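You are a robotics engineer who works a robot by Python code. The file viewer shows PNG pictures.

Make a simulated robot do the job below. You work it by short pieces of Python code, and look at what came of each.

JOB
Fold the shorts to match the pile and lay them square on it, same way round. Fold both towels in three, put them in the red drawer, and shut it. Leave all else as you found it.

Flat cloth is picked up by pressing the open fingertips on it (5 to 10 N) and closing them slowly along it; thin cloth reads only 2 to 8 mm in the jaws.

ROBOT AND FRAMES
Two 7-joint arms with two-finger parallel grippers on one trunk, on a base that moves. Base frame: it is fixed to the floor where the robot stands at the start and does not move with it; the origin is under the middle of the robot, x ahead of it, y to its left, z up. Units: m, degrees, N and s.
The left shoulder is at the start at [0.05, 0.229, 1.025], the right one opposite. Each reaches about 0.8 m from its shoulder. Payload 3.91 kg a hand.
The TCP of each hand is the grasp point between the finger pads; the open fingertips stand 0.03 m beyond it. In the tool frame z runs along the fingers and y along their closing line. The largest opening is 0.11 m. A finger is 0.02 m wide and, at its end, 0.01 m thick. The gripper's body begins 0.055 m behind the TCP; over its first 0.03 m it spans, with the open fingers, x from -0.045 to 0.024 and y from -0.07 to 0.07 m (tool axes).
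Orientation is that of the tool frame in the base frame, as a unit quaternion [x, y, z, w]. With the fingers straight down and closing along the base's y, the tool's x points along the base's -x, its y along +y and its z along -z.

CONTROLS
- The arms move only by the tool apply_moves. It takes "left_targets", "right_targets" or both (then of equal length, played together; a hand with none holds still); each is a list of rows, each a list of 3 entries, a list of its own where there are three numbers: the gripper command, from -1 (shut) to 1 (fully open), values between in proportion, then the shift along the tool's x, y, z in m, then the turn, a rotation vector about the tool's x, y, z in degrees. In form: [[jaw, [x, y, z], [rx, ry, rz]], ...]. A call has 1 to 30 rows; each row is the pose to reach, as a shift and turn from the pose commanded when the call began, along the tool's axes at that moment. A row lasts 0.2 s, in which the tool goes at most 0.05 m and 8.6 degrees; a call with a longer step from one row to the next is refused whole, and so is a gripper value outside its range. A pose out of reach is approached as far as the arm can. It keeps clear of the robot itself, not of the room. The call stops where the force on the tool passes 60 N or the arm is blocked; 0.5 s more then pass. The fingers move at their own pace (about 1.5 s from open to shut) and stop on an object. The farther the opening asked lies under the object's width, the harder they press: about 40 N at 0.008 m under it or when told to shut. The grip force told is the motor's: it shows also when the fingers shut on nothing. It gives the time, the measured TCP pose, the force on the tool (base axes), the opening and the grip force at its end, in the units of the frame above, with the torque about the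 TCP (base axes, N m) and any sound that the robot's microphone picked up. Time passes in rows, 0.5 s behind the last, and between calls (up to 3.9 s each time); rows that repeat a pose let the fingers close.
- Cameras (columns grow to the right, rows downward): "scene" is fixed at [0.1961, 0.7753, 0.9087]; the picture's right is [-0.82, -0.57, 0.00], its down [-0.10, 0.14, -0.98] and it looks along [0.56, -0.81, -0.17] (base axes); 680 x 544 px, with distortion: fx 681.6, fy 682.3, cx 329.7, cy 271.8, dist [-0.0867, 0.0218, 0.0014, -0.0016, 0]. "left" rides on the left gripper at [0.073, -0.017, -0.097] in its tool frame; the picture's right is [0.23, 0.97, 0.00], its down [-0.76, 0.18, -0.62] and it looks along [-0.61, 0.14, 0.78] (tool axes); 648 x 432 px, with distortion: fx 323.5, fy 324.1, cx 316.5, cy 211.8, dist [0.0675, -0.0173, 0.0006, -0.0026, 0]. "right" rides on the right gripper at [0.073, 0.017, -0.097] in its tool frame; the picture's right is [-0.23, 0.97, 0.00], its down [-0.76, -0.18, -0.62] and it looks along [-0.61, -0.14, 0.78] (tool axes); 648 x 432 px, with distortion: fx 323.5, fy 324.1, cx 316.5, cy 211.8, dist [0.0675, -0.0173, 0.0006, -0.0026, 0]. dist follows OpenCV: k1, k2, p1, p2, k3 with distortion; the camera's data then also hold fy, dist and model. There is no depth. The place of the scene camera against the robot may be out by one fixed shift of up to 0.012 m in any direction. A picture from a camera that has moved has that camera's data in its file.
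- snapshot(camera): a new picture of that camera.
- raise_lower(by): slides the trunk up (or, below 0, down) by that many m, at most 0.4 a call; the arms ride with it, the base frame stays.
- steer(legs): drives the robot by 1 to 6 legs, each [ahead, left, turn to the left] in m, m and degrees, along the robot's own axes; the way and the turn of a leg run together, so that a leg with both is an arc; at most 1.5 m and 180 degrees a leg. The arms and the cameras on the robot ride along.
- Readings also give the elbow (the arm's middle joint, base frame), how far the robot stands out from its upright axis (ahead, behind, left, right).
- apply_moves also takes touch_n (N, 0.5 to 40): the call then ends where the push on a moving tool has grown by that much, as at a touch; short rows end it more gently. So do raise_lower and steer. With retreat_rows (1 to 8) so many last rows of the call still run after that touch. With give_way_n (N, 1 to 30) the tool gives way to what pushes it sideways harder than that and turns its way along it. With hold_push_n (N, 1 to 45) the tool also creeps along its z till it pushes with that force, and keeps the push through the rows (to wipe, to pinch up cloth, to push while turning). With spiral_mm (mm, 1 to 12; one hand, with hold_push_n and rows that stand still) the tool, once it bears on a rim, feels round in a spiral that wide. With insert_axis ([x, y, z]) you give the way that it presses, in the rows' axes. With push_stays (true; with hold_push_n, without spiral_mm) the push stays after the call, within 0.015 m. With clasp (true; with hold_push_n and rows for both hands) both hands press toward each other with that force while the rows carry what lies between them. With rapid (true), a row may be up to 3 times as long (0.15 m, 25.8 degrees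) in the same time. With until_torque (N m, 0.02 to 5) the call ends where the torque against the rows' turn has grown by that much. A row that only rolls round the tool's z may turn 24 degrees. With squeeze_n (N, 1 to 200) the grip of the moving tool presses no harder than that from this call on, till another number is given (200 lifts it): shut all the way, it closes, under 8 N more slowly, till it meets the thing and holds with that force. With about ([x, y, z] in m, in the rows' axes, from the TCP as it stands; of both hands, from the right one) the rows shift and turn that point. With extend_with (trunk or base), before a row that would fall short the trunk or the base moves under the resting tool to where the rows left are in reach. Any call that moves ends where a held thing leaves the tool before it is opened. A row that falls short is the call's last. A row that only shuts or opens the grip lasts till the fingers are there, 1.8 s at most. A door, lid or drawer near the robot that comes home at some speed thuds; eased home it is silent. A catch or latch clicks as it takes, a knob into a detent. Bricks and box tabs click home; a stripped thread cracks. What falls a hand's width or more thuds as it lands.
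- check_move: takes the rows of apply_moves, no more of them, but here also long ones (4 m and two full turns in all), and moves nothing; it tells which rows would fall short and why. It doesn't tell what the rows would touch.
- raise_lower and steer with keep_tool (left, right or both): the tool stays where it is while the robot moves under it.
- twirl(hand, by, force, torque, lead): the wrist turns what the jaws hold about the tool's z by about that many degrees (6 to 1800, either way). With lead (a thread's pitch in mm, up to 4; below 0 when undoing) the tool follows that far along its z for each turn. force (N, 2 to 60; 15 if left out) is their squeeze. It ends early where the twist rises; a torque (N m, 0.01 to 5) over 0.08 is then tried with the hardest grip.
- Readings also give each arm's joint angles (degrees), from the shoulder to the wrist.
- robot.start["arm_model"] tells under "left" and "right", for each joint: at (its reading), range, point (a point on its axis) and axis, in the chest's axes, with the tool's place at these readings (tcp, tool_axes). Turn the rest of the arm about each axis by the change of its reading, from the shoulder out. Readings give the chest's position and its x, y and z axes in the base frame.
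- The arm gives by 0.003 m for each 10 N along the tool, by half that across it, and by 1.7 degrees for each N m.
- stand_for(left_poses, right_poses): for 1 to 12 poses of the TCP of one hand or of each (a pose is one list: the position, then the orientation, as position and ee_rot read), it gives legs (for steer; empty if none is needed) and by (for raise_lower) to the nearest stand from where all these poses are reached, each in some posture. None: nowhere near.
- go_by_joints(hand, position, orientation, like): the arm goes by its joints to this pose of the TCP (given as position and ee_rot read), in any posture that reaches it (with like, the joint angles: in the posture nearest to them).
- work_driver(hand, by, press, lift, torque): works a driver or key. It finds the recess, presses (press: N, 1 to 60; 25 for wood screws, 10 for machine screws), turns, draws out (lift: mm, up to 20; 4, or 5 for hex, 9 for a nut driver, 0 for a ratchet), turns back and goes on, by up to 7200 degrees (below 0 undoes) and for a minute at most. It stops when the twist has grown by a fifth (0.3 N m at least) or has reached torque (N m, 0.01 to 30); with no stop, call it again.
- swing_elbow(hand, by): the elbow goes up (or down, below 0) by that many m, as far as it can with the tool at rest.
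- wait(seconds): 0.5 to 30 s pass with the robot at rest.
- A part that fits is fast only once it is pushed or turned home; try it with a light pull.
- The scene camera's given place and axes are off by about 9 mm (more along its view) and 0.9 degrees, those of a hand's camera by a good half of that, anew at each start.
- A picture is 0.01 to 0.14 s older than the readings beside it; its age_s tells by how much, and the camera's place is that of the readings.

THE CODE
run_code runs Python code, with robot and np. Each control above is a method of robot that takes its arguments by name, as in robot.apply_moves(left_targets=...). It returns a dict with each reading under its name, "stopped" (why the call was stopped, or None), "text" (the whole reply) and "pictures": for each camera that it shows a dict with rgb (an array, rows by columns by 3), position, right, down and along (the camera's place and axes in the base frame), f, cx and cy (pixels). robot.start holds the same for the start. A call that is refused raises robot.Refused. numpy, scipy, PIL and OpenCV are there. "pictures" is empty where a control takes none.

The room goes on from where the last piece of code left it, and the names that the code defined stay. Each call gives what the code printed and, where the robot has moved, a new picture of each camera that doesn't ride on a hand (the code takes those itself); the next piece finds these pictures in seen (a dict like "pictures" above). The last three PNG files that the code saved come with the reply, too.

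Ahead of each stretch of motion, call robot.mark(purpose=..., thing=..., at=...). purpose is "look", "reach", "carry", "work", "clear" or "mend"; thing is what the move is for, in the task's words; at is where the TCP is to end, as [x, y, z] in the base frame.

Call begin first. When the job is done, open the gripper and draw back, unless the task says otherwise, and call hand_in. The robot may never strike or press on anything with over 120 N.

Request:
begin()

```text
The code runs in /workdir/runs/start0.
time_s: 0.0
left_position: [0.3493, 0.332, 0.881]
left_ee_rot: [0.001, 1.0, -0.002, 0.003]
left_contact_force: [0.0, 0.0, 0.0]
left_wrist_torque: [0.0, 0.0, 0.0]
left_opening: 0.11
left_gripper_force: 0.1
left_joint angles: [86.0, 79.4, -76.2, 124.6, 95.0, -98.2, 45.5]
left_elbow: [0.1271, 0.53, 1.024]
right_position: [0.4794, 0.0094, 0.8568]
right_ee_rot: [-0.002, 1.0, -0.001, 0.001]
right_contact_force: [0.0, 0.0, 0.0]
right_wrist_torque: [0.0, 0.0, 0.0]
right_opening: 0.11
right_gripper_force: 0.0
right_joint angles: [81.1, 8.8, -73.6, 80.5, -101.6, 103.2, -111.1]
right_elbow: [0.356, -0.257, 0.982]
trunk travel left (down, up): [-0.245, 0.258]
robot x, y, heading: [0.0011, -0.0001, 0.2]
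stands out: [0.53, 0.3, 0.59, 0.32]
chest position: [-0.0001, 0.0, 1.0247]
chest axes: [[1.0, 0.0, 0.0], [0.0, 1.0, 0.0], [0.0, 0.0, 1.0]]
at 0 s; pictures: scene
```

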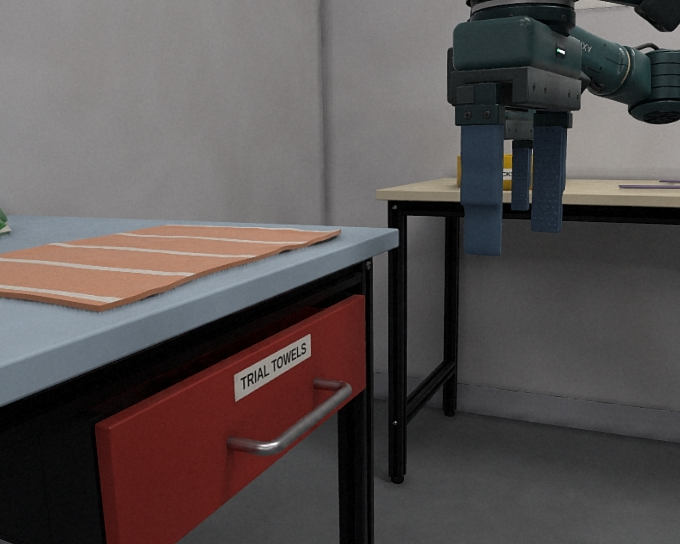

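```python
from PIL import Image
import json
print(robot.start.keys())
for k,v in robot.start.items():
    if k!='pictures': print(k, v if k!='text' else '')
def snap(cam,name=None):
    r=robot.snapshot(camera=cam)
    p=r['pictures'][cam]
    Image.fromarray(p['rgb']).save((name or cam)+'.png')
    return p
L=snap('left');R=snap('right')
for p in (L,R): print({k:v for k,v in p.items() if k!='rgb'})
```

```text
dict_keys(['stopped', 'text', 'time_s', 'left_position', 'left_ee_rot', 'left_contact_force', 'left_wrist_torque', 'left_opening', 'left_gripper_force', 'left_joint angles', 'left_elbow', 'right_position', 'right_ee_rot', 'right_contact_force', 'right_wrist_torque', 'right_opening', 'right_gripper_force', 'right_joint angles', 'right_elbow', 'trunk travel left (down, up)', 'robot x, y, heading', 'stands out', 'chest position', 'chest axes', 'pictures', 'arm_model'])
stopped None
text 
time_s 0.0
left_position [0.3493, 0.332, 0.881]
left_ee_rot [0.001, 1.0, -0.002, 0.003]
left_contact_force [0.0, 0.0, 0.0]
left_wrist_torque [0.0, 0.0, 0.0]
left_opening 0.11
left_gripper_force 0.1
left_joint angles [86.0, 79.4, -76.2, 124.6, 95.0, -98.2, 45.5]
left_elbow [0.1271, 0.53, 1.024]
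right_position [0.4794, 0.0094, 0.8568]
right_ee_rot [-0.002, 1.0, -0.001, 0.001]
right_contact_force [0.0, 0.0, 0.0]
right_wrist_torque [0.0, 0.0, 0.0]
right_opening 0.11
right_gripper_force 0.0
right_joint angles [81.1, 8.8, -73.6, 80.5, -101.6, 103.2, -111.1]
right_elbow [0.356, -0.257, 0.982]
trunk travel left (down, up) [-0.245, 0.258]
robot x, y, heading [0.0011, -0.0001, 0.2]
stands out [0.53, 0.3, 0.59, 0.32]
chest position [-0.0001, 0.0, 1.0247]
chest axes [[1.0, 0.0, 0.0], [0.0, 1.0, 0.0], [0.0, 0.0, 1.0]]
arm_model {'left': {'at': [86.03, 79.35, -76.16, 124.61, 94.97, -98.21, 45.46], 'range': [[-66.0, 170.0], [-23.0, 147.0], [-147.0, 147.0], [2.0, 144.0], [-164.0, 164.0], [-115.0, 115.0], [-172.0, 172.0]], 'point': [[0.05, 0.1646, 0.0], [0.05, 0.229, 0.0], [0.0671, 0.3204, -0.0012], [0.1265, 0.5301, -0.0005], [0.207, 0.4764, 0.0156], [0.3483, 0.3325, 0.046], [0.3486, 0.3323, -0.009]], 'axis': [[0.0, -1.0, 0.0], [0.0692, 0.0, 0.9976], [-0.1843, -0.9828, 0.0128], [0.1674, -0.0442, -0.9849], [-0.6924, 0.7059, -0.1493], [-0.7137, -0.7005, -0.0018], [-0.006, 0.0035, 1.0]], 'slides': [False, False, False, False, False, False, False], 'tcp': [0.3494, 0.3318, -0.144], 'tool_axes': [[-1.0, 0.0013, -0.006], [0.0013, 1.0, -0.0035], [0.006, -0.0035, -1.0]]}, 'right': {'at': [81.07, 8.76, -73.56, 80.49, -101.6, 103.2, -111.13], 'range': [[-66.0, 170.0], [-23.0, 147.0], [-147.0, 147.0], [2.0, 144.0], [-164.0, 164.0], [-115.0, 115.0], [-172.0, 172.0]], 'point': [[0.05, -0.1646, 0.0], [0.05, -0.229, 0.0], [0.1408, -0.2432, -0.0143], [0.3564, -0.2573, -0.0424], [0.4084, -0.1761, -0.0244], [0.4792, 0.0095, 0.0221], [0.4792, 0.0095, -0.0329]], 'axis': [[0.0, -1.0, 0.0], [-0.1553, 0.0, -0.9879], [0.9763, -0.1523, -0.1535], [0.1064, -0.2797, 0.9542], [0.3469, 0.9098, 0.228], [-0.9342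, 0.3568, -0.002], [0.0017, -0.0011, -1.0]], 'slides': [False, False, False, False, False, False, False], 'tcp': [0.4795, 0.0093, -0.1679], 'tool_axes': [[-1.0, -0.0039, -0.0017], [-0.0039, 1.0, -0.0012], [0.0017, -0.0011, -1.0]]}}
{'position': array([0.2755, 0.3148, 0.9776]), 'right': array([-0.2253,  0.9742, -0.0041]), 'down': array([0.7585, 0.1781, 0.6268]), 'along': array([ 0.6114,  0.1382, -0.7791]), 'f': 323.5, 'cx': 316.5, 'cy': 211.8, 'fy': 324.1, 'dist': array([ 0.0675, -0.0173,  0.0006, -0.0026,  0.    ]), 'model': 'radial', 'age_s': 0.025}
{'position': array([0.4068, 0.0264, 0.9543]), 'right': array([ 2.242e-01,  9.745e-01, -1.000e-04]), 'down': array([ 0.7612, -0.175 ,  0.6244]), 'along': array([ 0.6085, -0.1401, -0.7812]), 'f': 323.5, 'cx': 316.5, 'cy': 211.8, 'fy': 324.1, 'dist': array([ 0.0675, -0.0173,  0.0006, -0.0026,  0.    ]), 'model': 'radial', 'age_s': 0.042}
at 0 s; pictures: left.png, right.png
```

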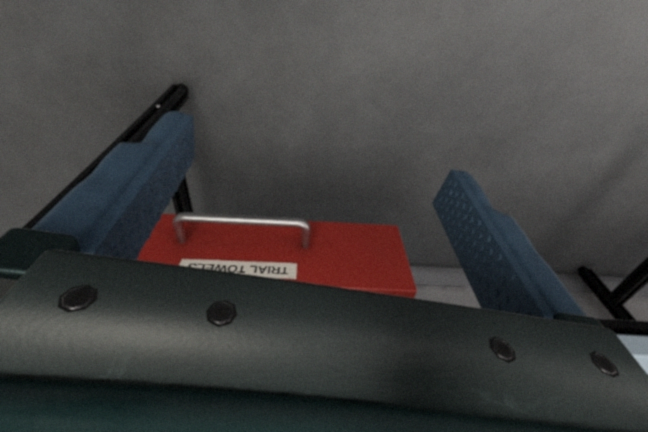

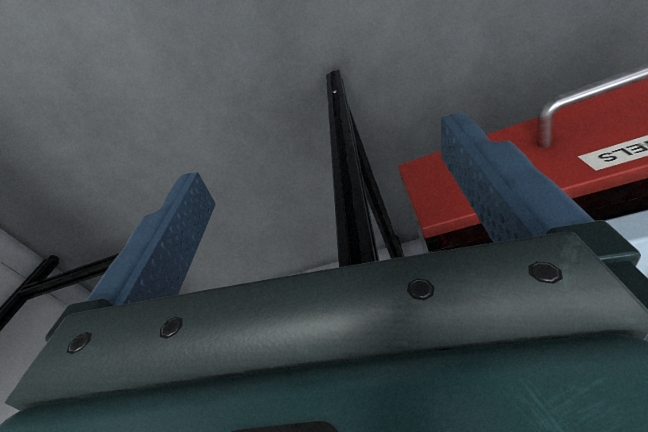

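```python
import cv2
from scipy.spatial.transform import Rotation as Rot
np.set_printoptions(precision=4,suppress=True)
def Kd(p):
    K=np.array([[p['f'],0,p['cx']],[0,p.get('fy',p['f']),p['cy']],[0,0,1.]])
    return K,np.array(p.get('dist',np.zeros(5)),float)
def camR(p): return np.array([p['right'],p['down'],p['along']],float)
def ray(p,uv):
    K,d=Kd(p)
    n=cv2.undistortPoints(np.array([[uv]],float),K,d)[0,0]
    v=camR(p).T@np.array([n[0],n[1],1.]); return np.array(p['position'],float),v/np.linalg.norm(v)
def onz(p,uv,z):
    o,v=ray(p,uv); return o+v*(z-o[2])/v[2]
def onx(p,uv,x):
    o,v=ray(p,uv); return o+v*(x-o[0])/v[0]
def tri(*obs):
    A=np.zeros((3,3));b=np.zeros(3);rs=[]
    for p,uv in obs:
        o,v=ray(p,uv);M=np.eye(3)-np.outer(v,v);A+=M;b+=M@o;rs.append((o,M))
    X=np.linalg.solve(A,b)
    return X,[round(float(np.linalg.norm(M@(X-o))),4) for o,M in rs]
def proj(p,X):
    K,d=Kd(p);X=np.atleast_2d(np.array(X,float))
    c=(X-np.array(p['position']))@camR(p).T
    return cv2.projectPoints(c,np.zeros(3),np.zeros(3),K,d)[0][:,0]
def crop(p,box,s,name):
    im=Image.fromarray(p['rgb']).crop(box); im=im.resize((im.width*s,im.height*s),Image.BICUBIC); im.save(name+'.png')
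S0=robot.start['pictures']['scene'];L0=L;R0=R
print({k:v for k,v in S0.items() if k!='rgb'})
print('drawer top right corner',tri((S0,(364,295)),(R0,(423,238))))
print('drawer bottom right corner',tri((S0,(365,388)),(R0,(399,165))))
print('drawer top left corner',tri((S0,(105,428)),(L0,(416,294))))
print('label right top',tri((S0,(310,334)),(R0,(589,170))))
print('handle root R',tri((S0,(317,384)),(R0,(545,143)),(L0,(182,240))))
print('handle root L',tri((S0,(231,443)),(L0,(306,246))))
print('leg foot',tri((L0,(181,88)),(R0,(334,72))))
crop(S0,(0,180,420,544),2,'c1')
```

```text
{'position': array([0.1961, 0.7753, 0.9087]), 'right': array([-0.8246, -0.5657,  0.    ]), 'down': array([-0.0986,  0.1438, -0.9847]), 'along': array([ 0.5571, -0.8119, -0.1744]), 'f': 681.6, 'cx': 329.7, 'cy': 271.8, 'fy': 682.3, 'dist': array([-0.0867,  0.0218,  0.0014, -0.0016,  0.    ]), 'model': 'radial', 'age_s': 0.024}
drawer top right corner (array([0.6267, 0.0751, 0.7356]), [0.0017, 0.0017])
drawer bottom right corner (array([0.6216, 0.0777, 0.6165]), [0.0007, 0.0007])
drawer top left corner (array([0.5671, 0.5062, 0.7268]), [0.0024, 0.0024])
label right top (array([0.6025, 0.2156, 0.7176]), [0.0032, 0.0032])
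handle root R (array([0.6024, 0.2087, 0.6645]), [0.0015, 0.0025, 0.004])
handle root L (array([0.5804, 0.3693, 0.6626]), [0.0027, 0.0027])
leg foot (array([0.6612, 0.015 , 0.0499]), [0.001, 0.001])
at 0 s; pictures: c1.png
```

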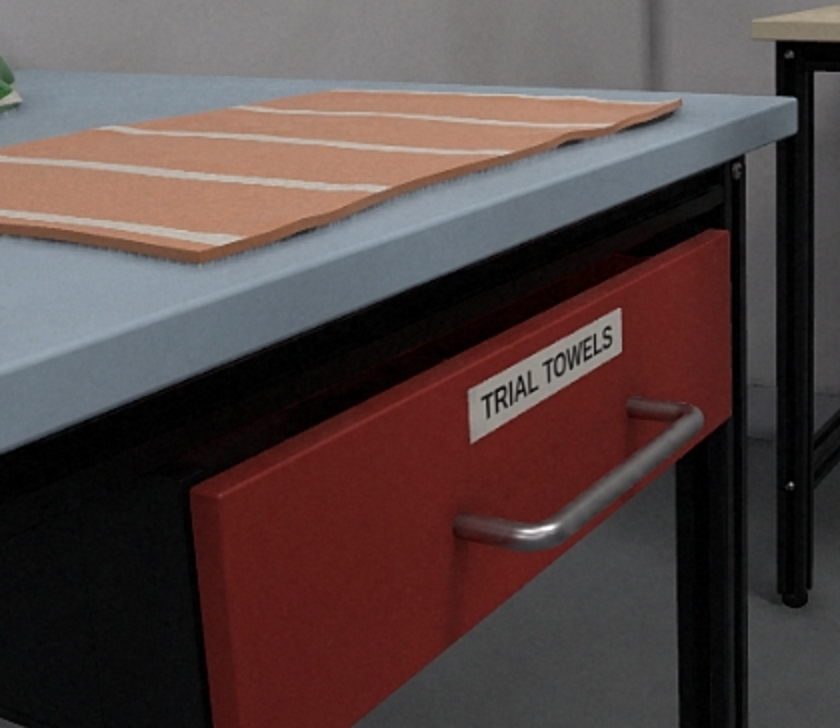

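```python
from scipy.spatial.transform import Slerp
for x in (0.62,0.64,0.66): print(onx(S0,(398,232),x))
for z in (0.80,0.81,0.82):
    print(z,[onz(S0,uv,z) for uv in [(398,232),(0,378),(100,307),(340,231),(168,226),(0,215)]])
ST=dict(robot.start)
def upd(r):
    for k,v in r.items():
        if k not in('pictures',): ST[k]=v
    return r
def pose(h): return np.array(ST[h+'_position'],float),Rot.from_quat(ST[h+'_ee_rot'])
DOWN=Rot.from_quat([0,1,0,0])
def ori(yaw=0,pitch=0,roll=0):
    # yaw about base z; pitch>0 swings the fingers ahead (toward yaw heading); roll>0 swings the fingers to the left
    return Rot.from_euler('z',yaw,degrees=True)*Rot.from_euler('y',-pitch,degrees=True)*Rot.from_euler('x',roll,degrees=True)*DOWN
def rows_from(h,poses,start=None):
    p0,R0_=start or pose(h)
    out=[]
    for j,p,Rr in poses:
        out.append([float(j),[float(a) for a in R0_.inv().apply(np.array(p)-p0)],[float(a) for a in (R0_.inv()*Rr).as_rotvec(degrees=True)]])
    return out
def jaw_of(w): return float(np.clip(w/0.11*2-1,-1,1))
def show(r,hs=('left','right')):
    print('t',r.get('time_s'),'stopped:',r.get('stopped'))
    for h in hs:
        Rr=Rot.from_quat(r[h+'_ee_rot'])
        e=(Rr*DOWN.inv()).as_euler('ZYX',degrees=True)
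        print(h,np.array(r[h+'_position']),'ypr',np.round([e[0],-e[1],e[2]],1),'F',r[h+'_contact_force'],'open',r[h+'_opening'],'grip',r[h+'_gripper_force'],'elb',r[h+'_elbow'],'q',r[h+'_joint angles'])
    print('base',r['robot x, y, heading'],'chest',r['chest position'])
    t=r.get('text','')
    for l in t.splitlines():
        if not any(l.startswith(s) for s in('left_','right_','time_s','trunk travel','robot x','stands out','chest ')): print('  >',l)
r=robot.check_move(left_targets=rows_from('left',[(1,[0.36,0.45,1.25],ori(25,30))]),right_targets=rows_from('right',[(1,[0.45,0.05,1.22],ori(30,30))]))
print(r['text'])
```

```text
[0.62   0.0008 0.8055]
[ 0.64   -0.0357  0.8007]
[ 0.66   -0.0722  0.7958]
0.8 [array([ 0.6427, -0.0406,  0.8   ]), array([0.508 , 0.6074, 0.8   ]), array([0.5973, 0.4802, 0.8   ]), array([ 0.7143, -0.0051,  0.8   ]), array([0.9619, 0.0834, 0.8   ]), array([1.3634, 0.1201, 0.8   ])]
0.81 [array([0.6016, 0.0344, 0.81  ]), array([0.4793, 0.6229, 0.81  ]), array([0.5604, 0.5073, 0.81  ]), array([0.6666, 0.0667, 0.81  ]), array([0.8915, 0.1471, 0.81  ]), array([1.256 , 0.1804, 0.81  ])]
0.82 [array([0.5605, 0.1095, 0.82  ]), array([0.4506, 0.6383, 0.82  ]), array([0.5235, 0.5345, 0.82  ]), array([0.619 , 0.1385, 0.82  ]), array([0.821 , 0.2107, 0.82  ]), array([1.1486, 0.2406, 0.82  ])]
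every row is in reach
at 0 s; pictures: scene
```

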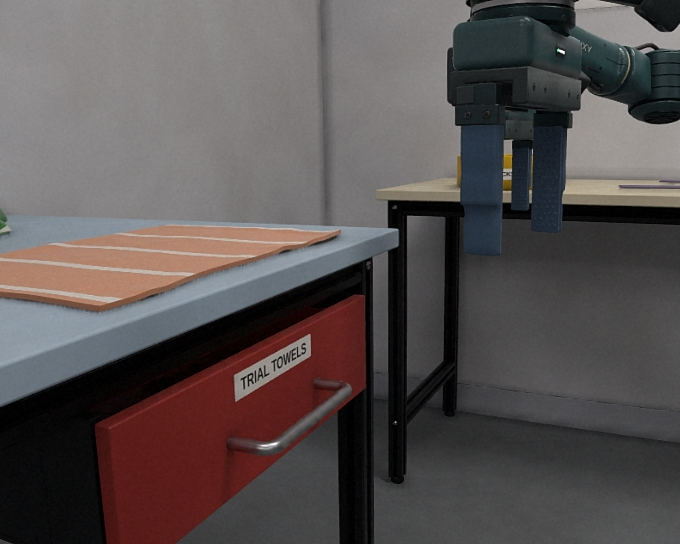

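```python
def lerp_pose(a,b,t):
    return (a[0]+(b[0]-a[0])*t, np.array(a[1])+(np.array(b[1])-np.array(a[1]))*t, a[2]*Rot.from_rotvec((a[2].inv()*b[2]).as_rotvec()*t))
def nsteps(a,b,step,ang):
    d=np.linalg.norm(np.array(b[1])-np.array(a[1]));an=np.degrees((a[2].inv()*b[2]).magnitude())
    return max(1,int(np.ceil(max(d/step,an/ang)-1e-6)))
JAW={'left':1.0,'right':1.0}
def plan(wps,step=0.04,ang=7.5,smooth=0):
    # wps: dict hand->list of (jaw,pos,Rot), equal lengths
    hs=list(wps);cur={h:(JAW[h],)+pose(h) for h in hs};out={h:[] for h in hs};st=dict(cur)
    n=len(wps[hs[0]]);steps=step if hasattr(step,'__len__') else [step]*n
    for i in range(n):
        k=max(nsteps(cur[h],wps[h][i],steps[i],ang) for h in hs)
        for h in hs:
            out[h]+=[lerp_pose(cur[h],wps[h][i],(j+1)/k) for j in range(k)];cur[h]=wps[h][i]
    for _ in range(smooth):
        for h in hs:
            P=[st[h]]+out[h];Q=[]
            for i in range(1,len(P)-1): Q.append(lerp_pose(P[i],lerp_pose(P[i-1],P[i+1],0.5),0.5))
            out[h]=Q+[P[-1]]
    return out
def run(pl,check=False,quiet=False,**kw):
    args={h+'_targets':rows_from(h,pl[h]) for h in pl}
    if check:
        r=robot.check_move(**args);print(len(next(iter(pl.values()))),'rows:',r['text']);return r
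    r=upd(robot.apply_moves(**args,**kw))
    for h in pl: JAW[h]=pl[h][-1][0]
    if not quiet: show(r,tuple(pl))
    return r
def move(left=None,right=None,step=0.04,ang=7.5,smooth=0,check=False,**kw):
    w={}
    if left:w['left']=left
    if right:w['right']=right
    return run(plan(w,step,ang,smooth),check=check,**kw)
def snapr(cam,name=None,s=1.5):
    p=robot.snapshot(camera=cam)['pictures'][cam]
    im=Image.fromarray(p['rgb'][::-1,::-1]) if cam!='scene' else Image.fromarray(p['rgb'])
    im.resize((int(im.width*s),int(im.height*s)),Image.BICUBIC).save((name or cam)+'.png');return p
robot.mark(purpose='look',thing='table with shorts, pile and towels',at=[0.36,0.45,1.33])
r=upd(robot.raise_lower(by=0.2));show(r)
r=move(left=[(1,[0.36,0.45,1.33],ori(35,30))],right=[(1,[0.48,0.05,1.30],ori(28,25))])
L1=snapr('left');R1=snapr('right')
```

```text
t 3.2 stopped: None
left [0.3497 0.3321 1.0802] ypr [-0.1  0.3 -0.2] F [0.1, -0.1, 0.0] open 0.11 grip 0.0 elb [0.1262, 0.53, 1.2241] q [85.3, 79.4, -75.5, 124.6, 94.8, -98.2, 45.4]
right [0.4798 0.0094 1.0559] ypr [ 0.2  0.1 -0.1] F [0.3, 0.2, 0.6] open 0.11 grip 0.1 elb [0.356, -0.2569, 1.182] q [81.0, 8.8, -73.6, 80.5, -101.7, 103.2, -111.2]
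base [0.0011, -0.0001, 0.2] chest [0.0001, -0.0, 1.2248]
t 5.4 stopped: None
left [0.36   0.45   1.3308] ypr [35.  29.8  0.1] F [0.2, -0.3, 0.0] open 0.11 grip 0.1 elb [0.0929, 0.5271, 1.303] q [154.9, 77.0, -107.9, 107.4, 89.1, -115.3, 56.8]
right [0.4794 0.0498 1.301 ] ypr [28.  25.1 -0.1] F [0.2, -0.6, 0.6] open 0.11 grip 0.2 elb [0.3409, -0.245, 1.3322] q [108.6, 6.3, -67.1, 78.6, -94.8, 100.4, -134.8]
base [0.0011, -0.0001, 0.2] chest [0.0002, 0.0002, 1.2254]
  > left joints allow a turn about the tool's z of: [220.0, -110.0]
  > right joints allow a turn about the tool's z of: [310.0, -30.0]
at 5 s; pictures: scene, left.png, right.png
```

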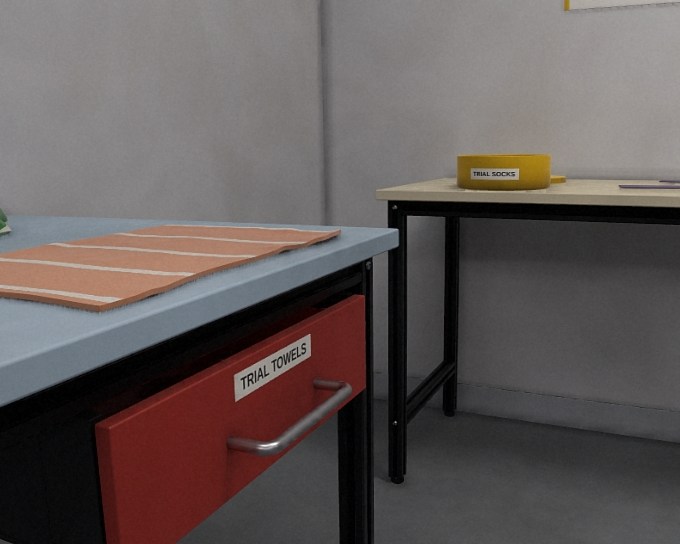

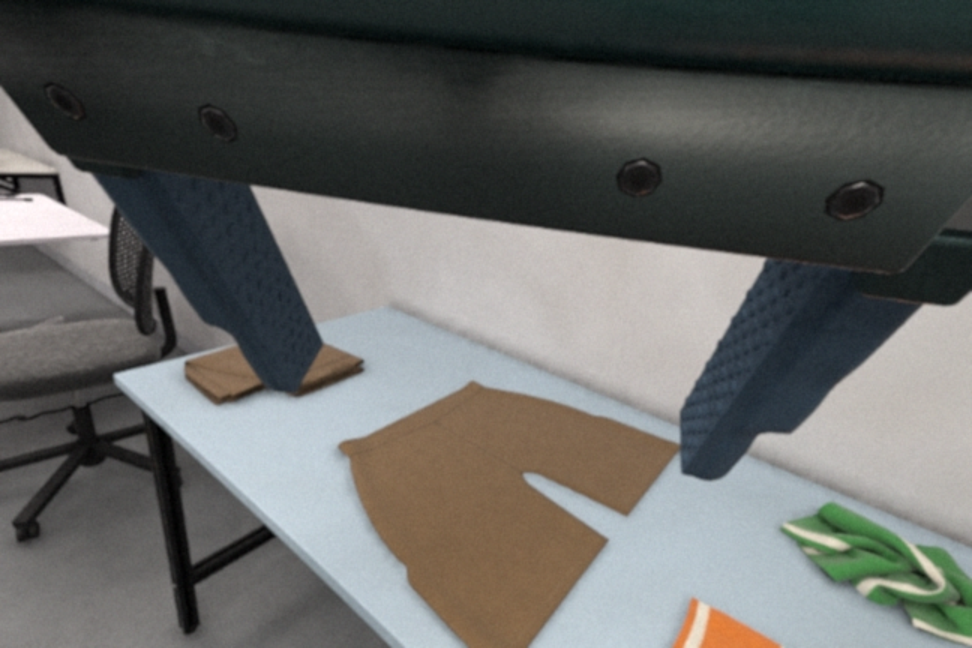

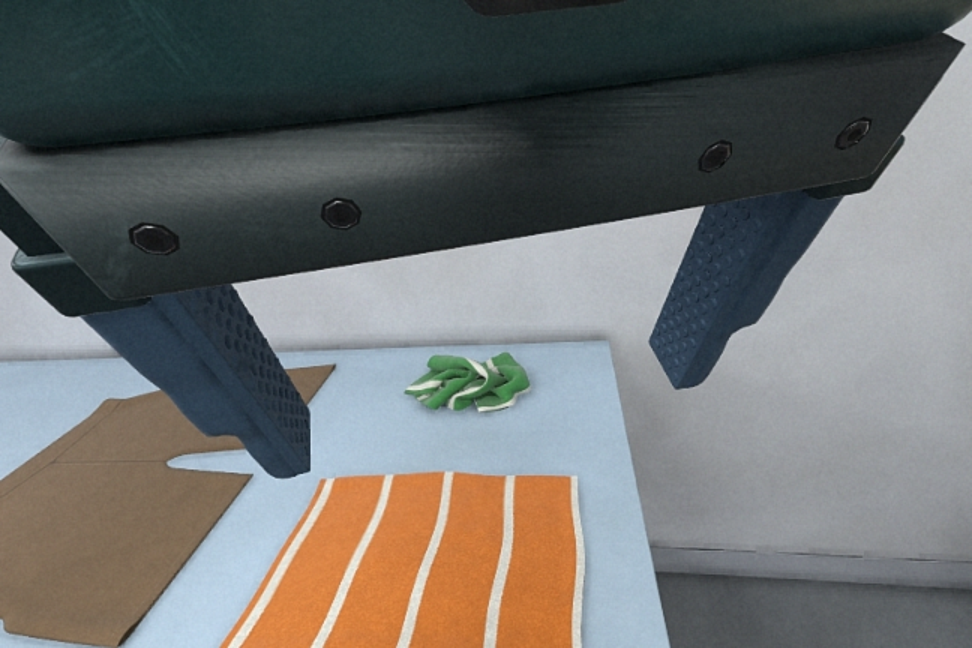

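```python
from PIL import ImageDraw
def ortho(p,x0,x1,y0,y1,z,res=0.0015,name=None,grid=0.1,T=None):
    # picture: up = +x, left = +y.  T: optional (R2,origin) table frame
    xs=np.arange(x1,x0,-res);ys=np.arange(y1,y0,-res)
    X,Y=np.meshgrid(xs,ys,indexing='ij');P=np.stack([X.ravel(),Y.ravel(),np.full(X.size,z)],1)
    if T is not None: P=T(P)
    c=(P-np.array(p['position']))@camR(p).T
    K,d=Kd(p);xn=c[:,0]/c[:,2];yn=c[:,1]/c[:,2];r2=xn*xn+yn*yn
    f=1+d[0]*r2+d[1]*r2*r2
    u=(xn*f+2*d[2]*xn*yn+d[3]*(r2+2*xn*xn))*K[0,0]+K[0,2];v=(yn*f+d[2]*(r2+2*yn*yn)+2*d[3]*xn*yn)*K[1,1]+K[1,2]
    bad=(c[:,2]<0.02)|(r2>2.2);u[bad]=-9;v[bad]=-9
    im=cv2.remap(p['rgb'],u.reshape(X.shape).astype('f4'),v.reshape(X.shape).astype('f4'),cv2.INTER_CUBIC)
    raw=im.copy()
    im=Image.fromarray(im);dr=ImageDraw.Draw(im,'RGBA')
    if grid:
        for x in np.arange(np.ceil(x0/grid)*grid,x1,grid):
            r_=(x1-x)/res;dr.line([(0,r_),(im.width,r_)],fill=(255,255,0,70));dr.text((2,r_),'%.2f'%x,fill=(255,0,0,255))
        for y in np.arange(np.ceil(y0/grid)*grid,y1,grid):
            c_=(y1-y)/res;dr.line([(c_,0),(c_,im.height)],fill=(255,255,0,70));dr.text((c_+2,2),'%.2f'%y,fill=(255,0,0,255))
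    if name: im.save(name+'.png')
    return raw
def ru(uv,s=1.5): return (647-(uv[0]+0.5)/s+0.5,431-(uv[1]+0.5)/s+0.5)
print(tri((L1,ru((694,598))),(R1,ru((322,479)))),tri((L1,ru((607,540))),(R1,ru((252,474)))),tri((L1,ru((524,474))),(R1,ru((166,463)))),tri((L1,ru((681,447))),(R1,ru((336,364)))))
print(tri((S0,(168,226)),(R1,ru((577,476)))))
ortho(L1,0.2,1.4,-0.2,2.0,0.80,0.0018,'oL');ortho(R1,0.2,1.4,-0.2,2.0,0.80,0.0018,'oR');
```

```text
(array([0.8542, 0.4965, 0.8196]), [0.0006, 0.0006]) (array([0.8502, 0.631 , 0.8119]), [0.0002, 0.0002]) (array([0.8487, 0.8089, 0.8151]), [0.0025, 0.0025]) (array([1.172 , 0.6738, 0.8258]), [0.0009, 0.0009])
(array([0.9443, 0.1016, 0.8041]), [0.0022, 0.0022])
at 5 s; pictures: oL.png, oR.png
```

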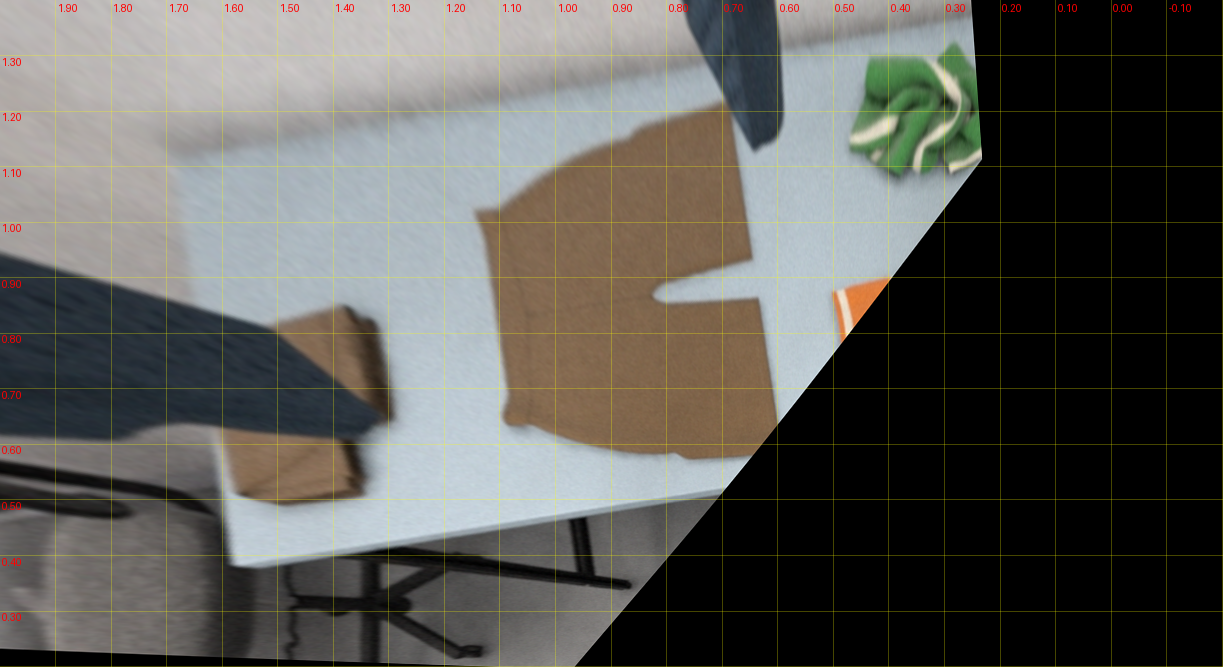

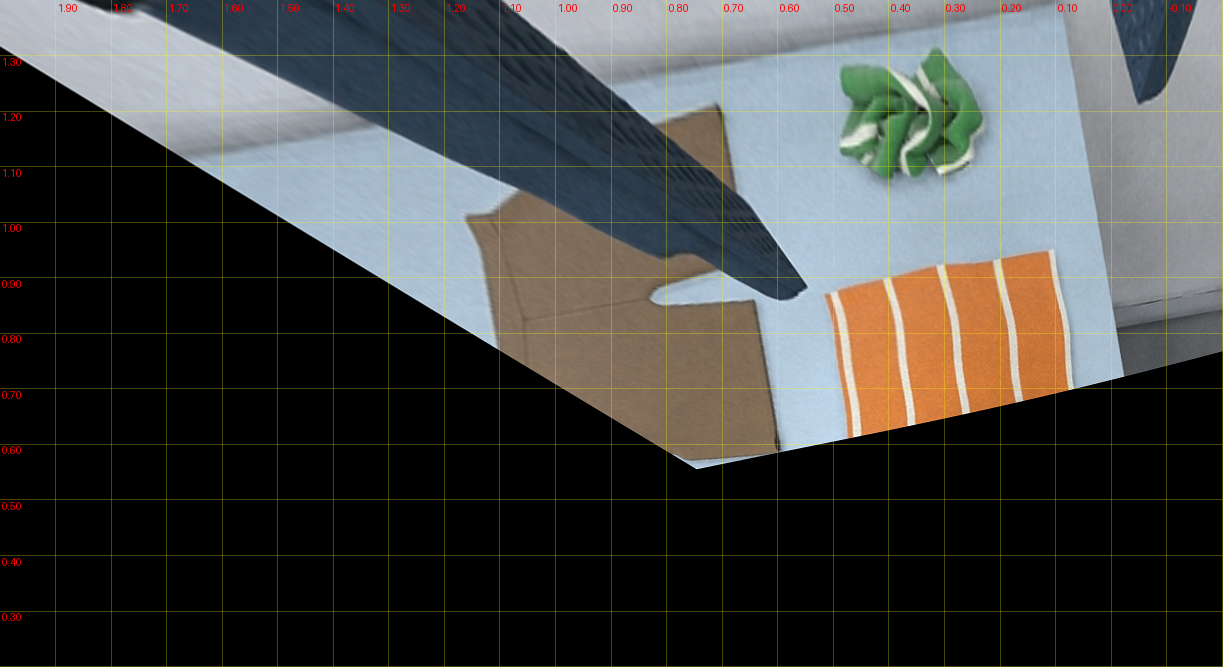

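```python
for z in (0.805,0.815):
  print(z,'FL',onz(L1,ru((114,374)),z),'BL',onz(L1,ru((388,307)),z),'front',onz(L1,ru((410,646)),z),'BR',onz(R1,ru((609,341)),z),'right',onz(R1,ru((669,646)),z))
print('leg',onz(L1,ru((189,632)),0),'wheel',onz(L1,ru((27,540)),0),onz(L1,ru((85,465)),0.05),'seat',onz(L1,ru((100,395)),0.42),onz(L1,ru((0,400)),0.42))
im=Image.fromarray(L1['rgb'][::-1,::-1]).crop((100,200,270,290)).resize((1190,630),Image.BICUBIC);im.save('c1.png')
im=Image.fromarray(R1['rgb'][::-1,::-1]).crop((255,220,370,290)).resize((1150,700),Image.BICUBIC);im.save('c2.png')
```

```text
0.805 FL [0.3831 1.5684 0.805 ] BL [1.1033 1.6655 0.805 ] front [0.5263 0.6881 0.805 ] BR [1.3816 0.0873 0.805 ] right [ 0.7213 -0.0219  0.805 ]
0.815 FL [0.3812 1.5475 0.815 ] BL [1.089  1.6429 0.815 ] front [0.522  0.6825 0.815 ] BR [1.3635 0.086  0.815 ] right [ 0.715  -0.0212  0.815 ]
leg [0.4373 1.5508 0.    ] wheel [0.1552 2.1847 0.    ] [0.3292 2.4308 0.05  ] seat [0.3972 2.2365 0.42  ] [0.1768 2.346  0.42  ]
at 5 s; pictures: c1.png, c2.png
```

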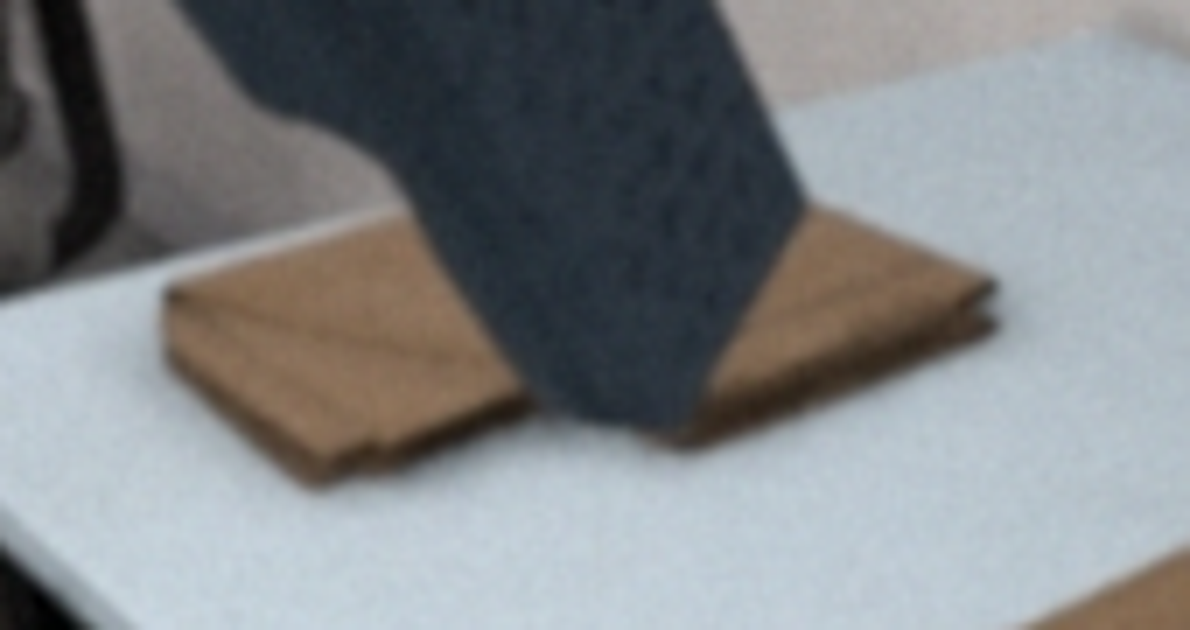

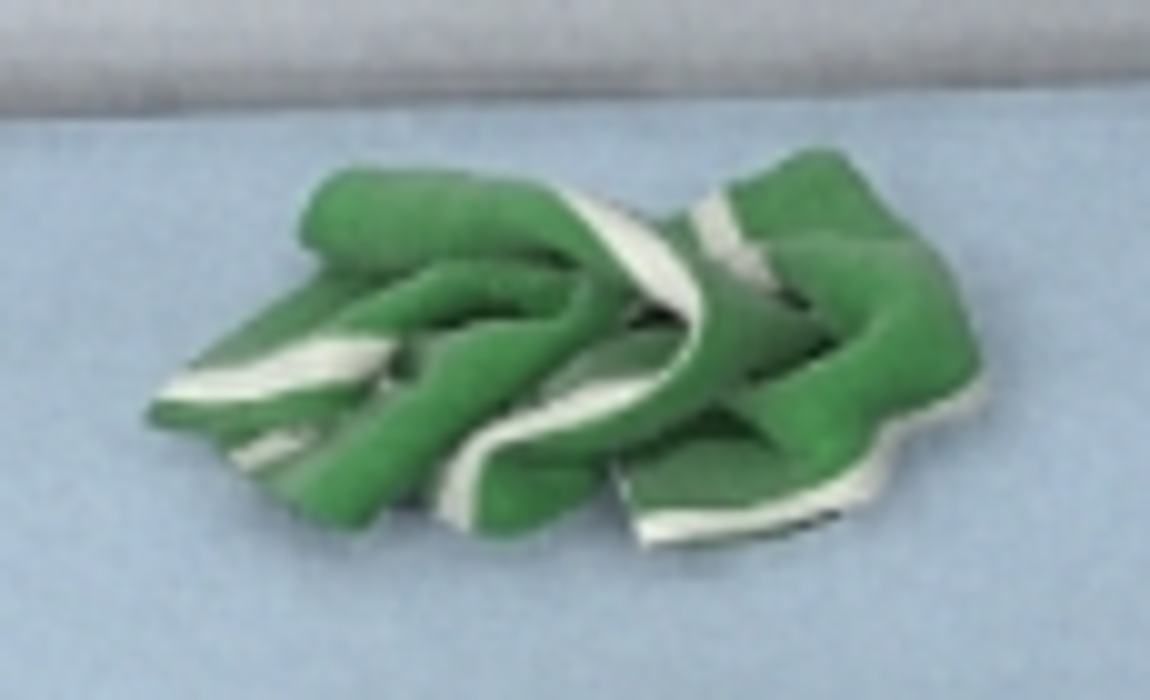

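```python
TH=9.3;O=np.array([0.643,-0.035,0.]);RT=Rot.from_euler('z',TH,degrees=True)
def B(u,v=None,z=None):
    P=np.array(u,float) if v is None else np.array([u,v,z],float)
    return RT.apply(P)+O
def Tb(P): return RT.inv().apply(np.array(P,float)-O)
def leg_to(x,y,hd):
    x0,y0,h0=ST['robot x, y, heading'];a=np.radians(h0);th=np.radians(hd-h0)
    d=np.array([[np.cos(a),np.sin(a)],[-np.sin(a),np.cos(a)]])@np.array([x-x0,y-y0])
    if abs(th)>1e-4:
        V=np.array([[np.sin(th),-(1-np.cos(th))],[1-np.cos(th),np.sin(th)]])/th;d=np.linalg.solve(V,d)
    return [float(d[0]),float(d[1]),float(hd-h0)]
def drive(u,v,hd=0,**kw):
    P=B(u,v,0);r=upd(robot.steer(legs=[leg_to(P[0],P[1],TH+hd)],**kw));show(r);print('base in table frame',Tb(list(r['robot x, y, heading'][:2])+[0]));return r
robot.mark(purpose='reach',thing='shorts',at=list(B(0.1,0.5,1.3)))
r=drive(-0.38,0.40)
L2=snapr('left');R2=snapr('right')
```

```text
t 8.6 stopped: None
left [0.4858 0.802  1.3313] ypr [44.2 29.9  0. ] F [0.1, -0.3, 0.0] open 0.11 grip 0.0 elb [0.2109, 0.836, 1.303] q [154.9, 77.1, -107.8, 107.5, 89.1, -115.3, 56.8]
right [0.6676 0.426  1.3013] ypr [37.1 25.1 -0.1] F [0.1, -0.6, 0.9] open 0.11 grip 0.0 elb [0.5789, 0.1139, 1.332] q [108.6, 6.3, -67.2, 78.6, -94.8, 100.4, -134.7]
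base [0.2026, 0.3016, 8.9] chest [0.2027, 0.3005, 1.2253]
base in table frame [-0.3802  0.4033  0.    ]
at 9 s; pictures: scene, left.png, right.png
```

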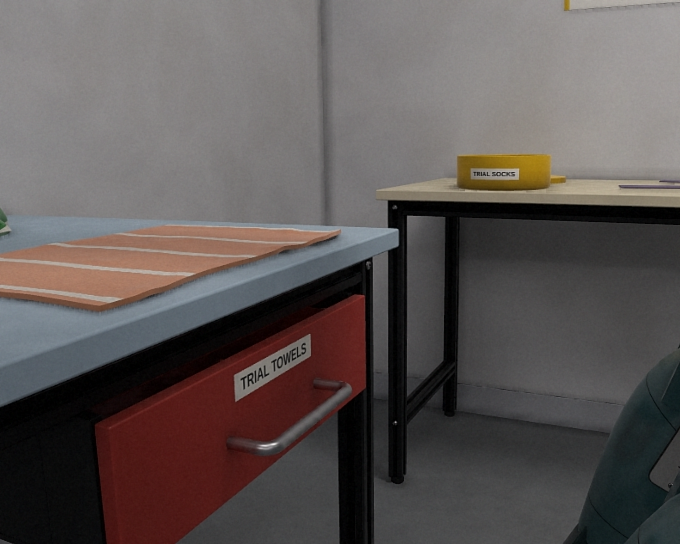

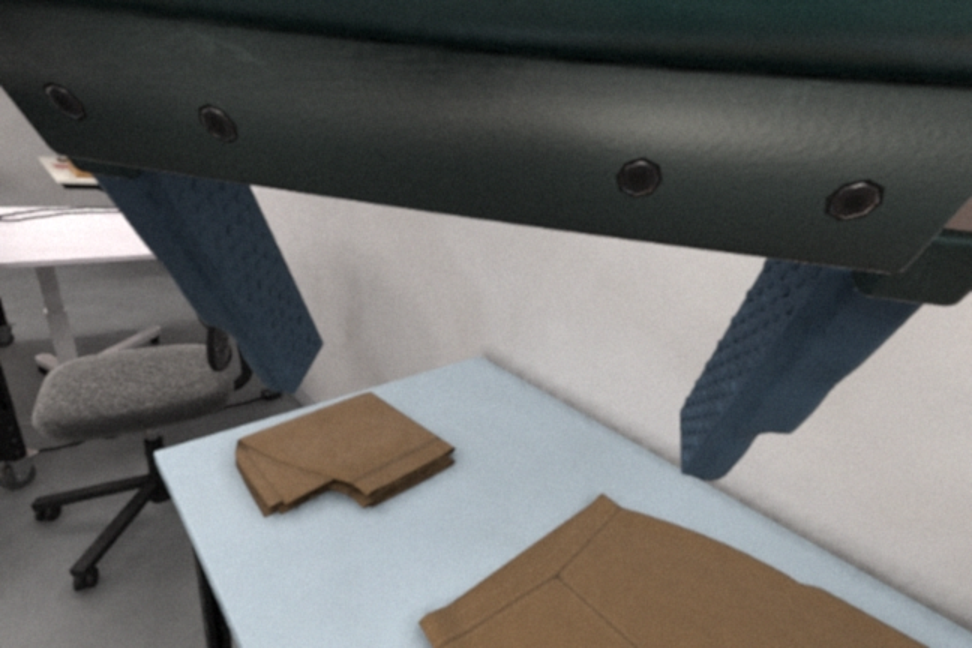

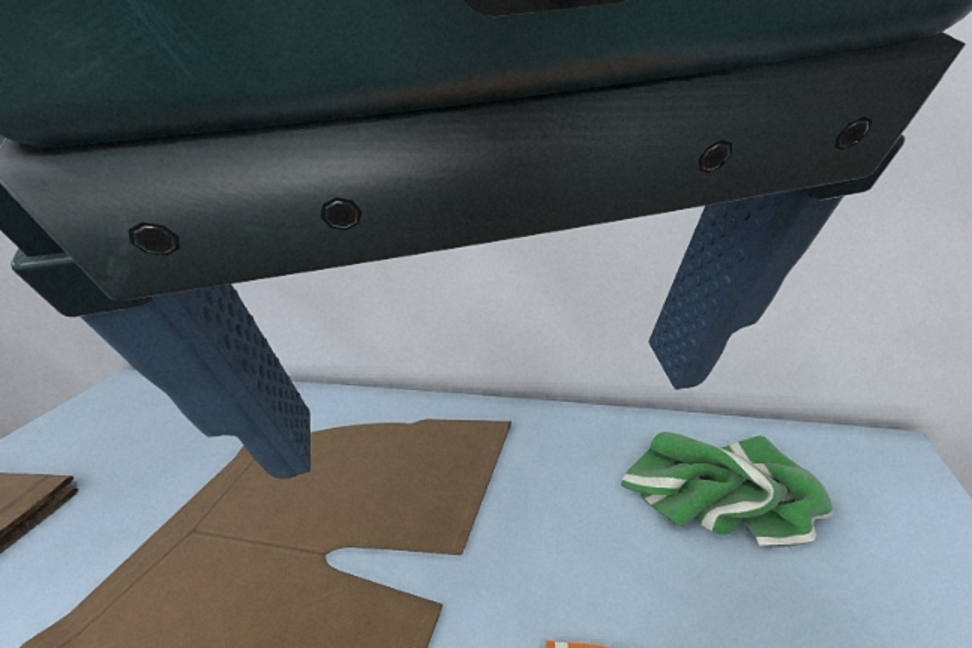

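```python
S2=seen['scene']
def onV(p,uv,V):
    o,v=ray(p,uv);o=Tb(o);v=RT.inv().apply(v);return o+v*(V-o[1])/v[1]
for uv in [(680,345),(650,375),(620,420),(598,470),(580,520),(562,544)]:
    print(uv,[onV(S2,uv,0.4033+d)-[-0.38,0,0] for d in (0.1,0,-0.1)])
im=Image.fromarray(L2['rgb'][::-1,::-1]).crop((145,250,315,355)).resize((1190,735),Image.BICUBIC);im.save('c1.png')
ortho(L2,0,0.6,1.0,1.65,0.835,0.0008,'oL',T=B);
print('corner',Tb(tri((L1,ru((114,374))),(L2,ru((154,451))))[0]),Tb(tri((L1,ru((388,307))),(L2,ru((485,356))))[0]))
print('waist',Tb(tri((L1,ru((473,381))),(L2,ru((604,494))))[0]))
print('pile',Tb(tri((L1,ru((363,362))),(L2,ru((454,448))),(R2,ru((72,477))))[0]))
print('crotch',tri((R1,ru((166,463))),(R2,ru((326,556)))),tri((R1,ru((336,364))),(R2,ru((511,422)))))
```

```text
(680, 345) [array([0.0474, 0.5033, 0.8139]), array([0.0413, 0.4033, 0.7882]), array([0.0352, 0.3033, 0.7625])]
(650, 375) [array([0.0603, 0.5033, 0.7964]), array([0.0576, 0.4033, 0.766 ]), array([0.055 , 0.3033, 0.7355])]
(620, 420) [array([0.0729, 0.5033, 0.7698]), array([0.0737, 0.4033, 0.7321]), array([0.0745, 0.3033, 0.6945])]
(598, 470) [array([0.0817, 0.5033, 0.7395]), array([0.0849, 0.4033, 0.6936]), array([0.0881, 0.3033, 0.6477])]
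(580, 520) [array([0.0887, 0.5033, 0.708 ]), array([0.0938, 0.4033, 0.6535]), array([0.0988, 0.3033, 0.599 ])]
(562, 544) [array([0.0972, 0.5033, 0.691 ]), array([0.1046, 0.4033, 0.6319]), array([0.112 , 0.3033, 0.5728])]
corner [0.016  1.6845 0.7771] [0.7966 1.6701 0.7739]
waist [0.5691 1.1028 0.798 ]
pile [0.4097 1.3342 0.8192]
crotch (array([0.8726, 0.8446, 0.7876]), [0.0036, 0.0036]) (array([1.21  , 0.7036, 0.803 ]), [0.0014, 0.0014])
at 9 s; pictures: c1.png, oL.png
```

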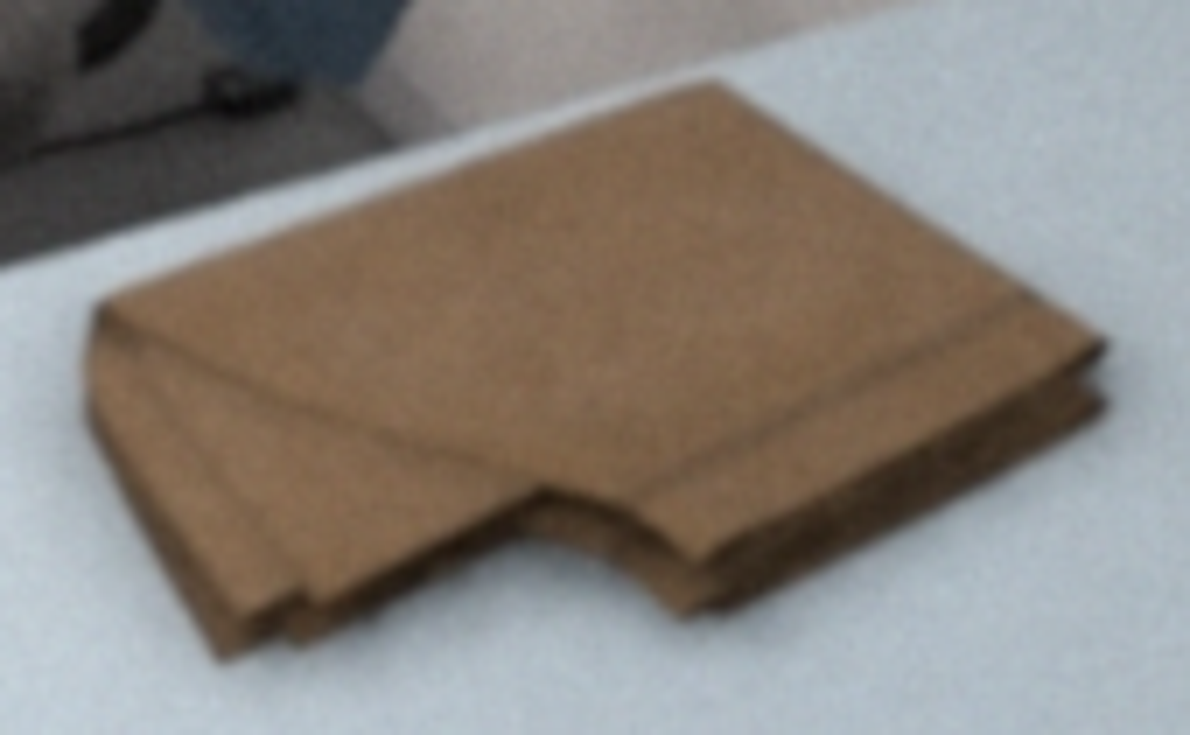

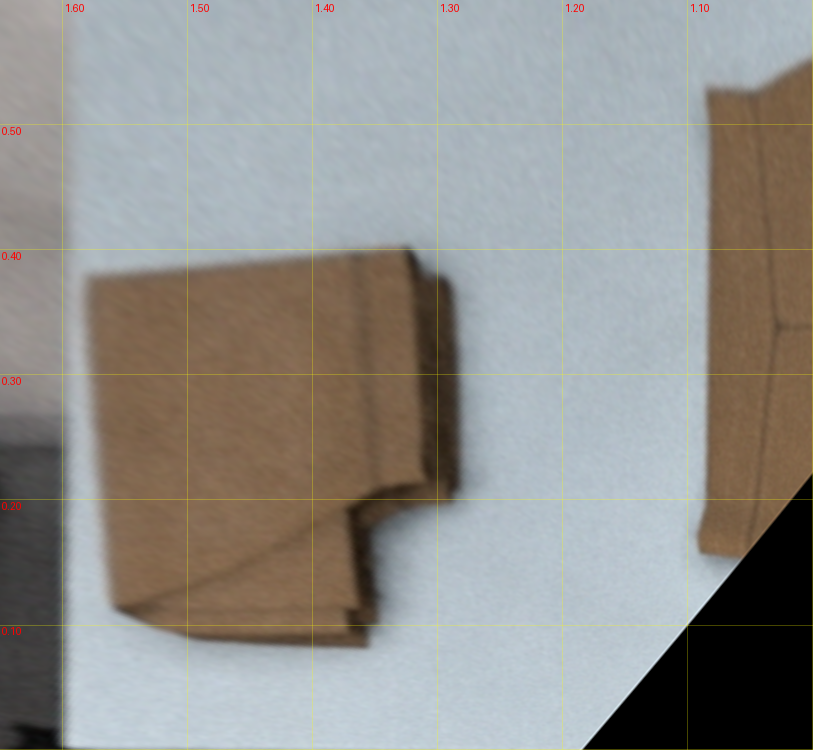

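```python
def OT(head=0,pitch=0,spin=0,roll=0):
    # table-frame orientation: pitch>0 fingers toward heading; roll>0 fingers to the left of heading; spin ccw from above about the tool axis
    return Rot.from_euler('z',TH+head,degrees=True)*Rot.from_euler('y',-pitch,degrees=True)*Rot.from_euler('x',roll,degrees=True)*Rot.from_euler('z',spin,degrees=True)*DOWN
def W(j,u,v,z,*a,**k): return (j,B(u,v,z),OT(*a,**k))
def tp(h): return Tb(ST[h+'_position'])
robot.mark(purpose='reach',thing='shorts',at=list(B(0.2,0.7,1.3)))
r=drive(-0.30,0.90,10)
L3=snapr('left','L3');R3=snapr('right','R3')
print(tp('left'),tp('right'))
```

```text
t 13.3 stopped: None
left [0.3882 1.3498 1.3305] ypr [54.5 29.9  0. ] F [0.2, 0.1, -0.1] open 0.11 grip 0.0 elb [0.111, 1.3328, 1.3021] q [154.9, 77.1, -107.8, 107.5, 89.1, -115.3, 56.8]
right [0.6346 1.0126 1.3007] ypr [47.5 25.  -0.2] F [0.4, -0.3, 1.0] open 0.11 grip 0.1 elb [0.6029, 0.688, 1.332] q [108.6, 6.3, -67.2, 78.6, -94.8, 100.4, -134.7]
base [0.1988, 0.807, 19.5] chest [0.1996, 0.8055, 1.2253]
base in table frame [-0.3023  0.9027  0.    ]
[-0.0277  1.4078  1.3305] [0.161  1.0352 1.3007]
at 13 s; pictures: scene, L3.png, R3.png
```

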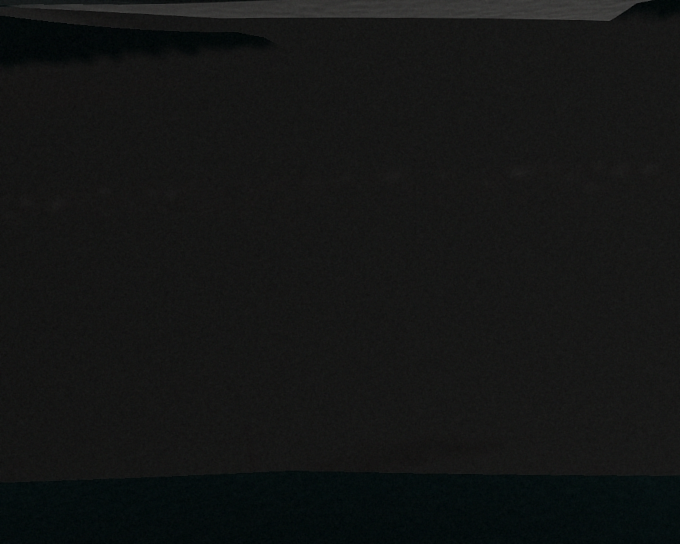

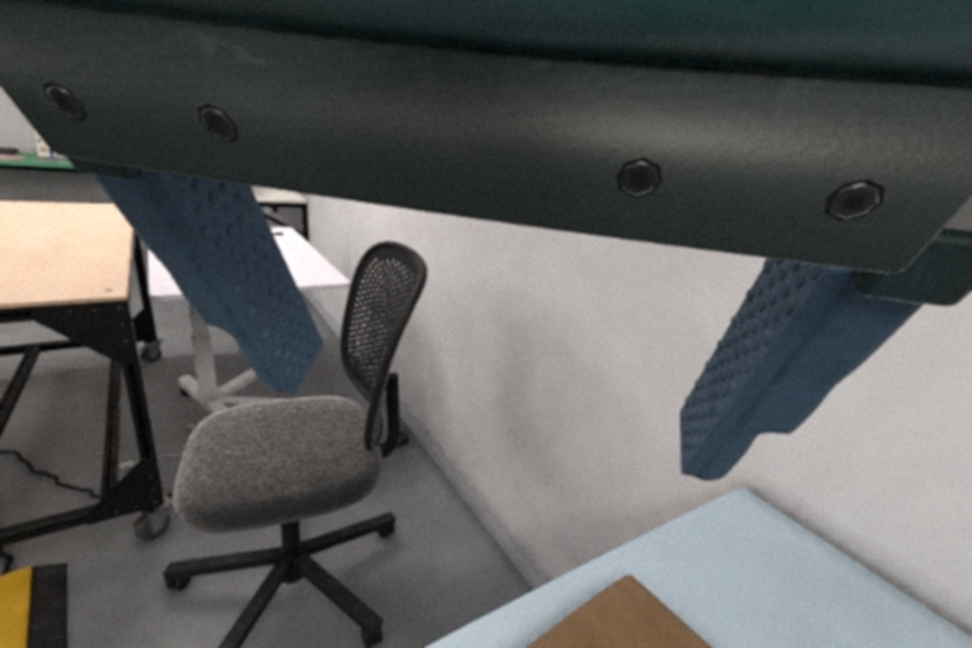

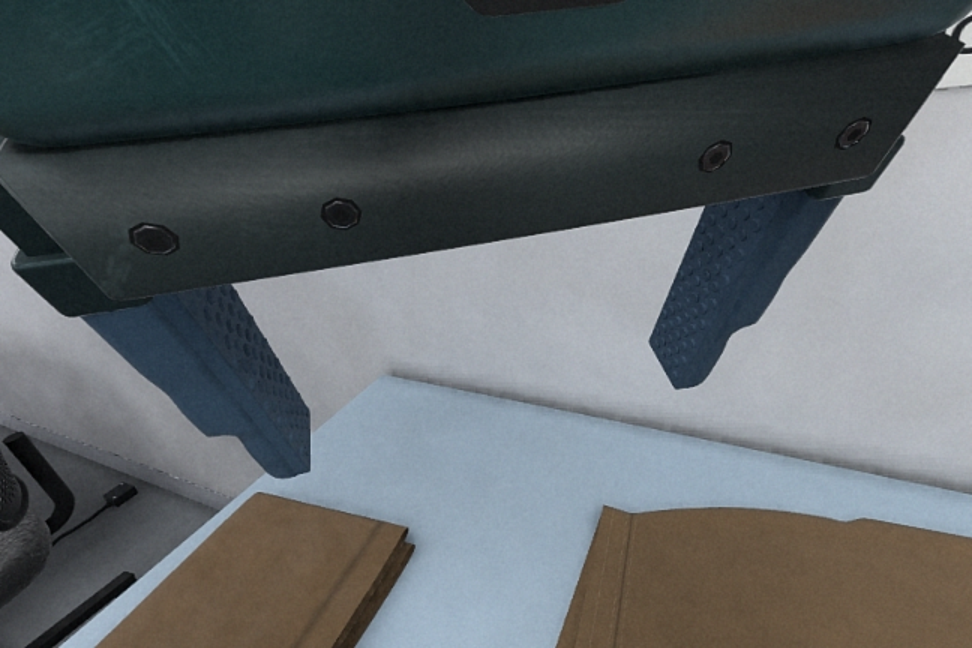

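```python
robot.mark(purpose='reach',thing='shorts',at=list(B(0.24,0.74,1.17)))
wl=[W(0.5,0.03,1.34,1.25,20,15),W(0,0.09,1.27,1.17,0,0)]
wr=[W(0.5,0.20,0.88,1.24,20,22,-90),W(0,0.24,0.74,1.17,0,20,-180)]
move(left=wl,right=wr,ang=8.2,check=True)
```

```text
28 rows: right hand would fall short: row 24, 25, 26, 27, 28 (row 24: joint 7 at its end (1 is at the shoulder); short by 0.005 m and 159.0 degrees; another posture of the arm reaches the last pose; with extend_with the robot looks for a place from which the rows are in reach)
at 13 s; pictures: scene
```

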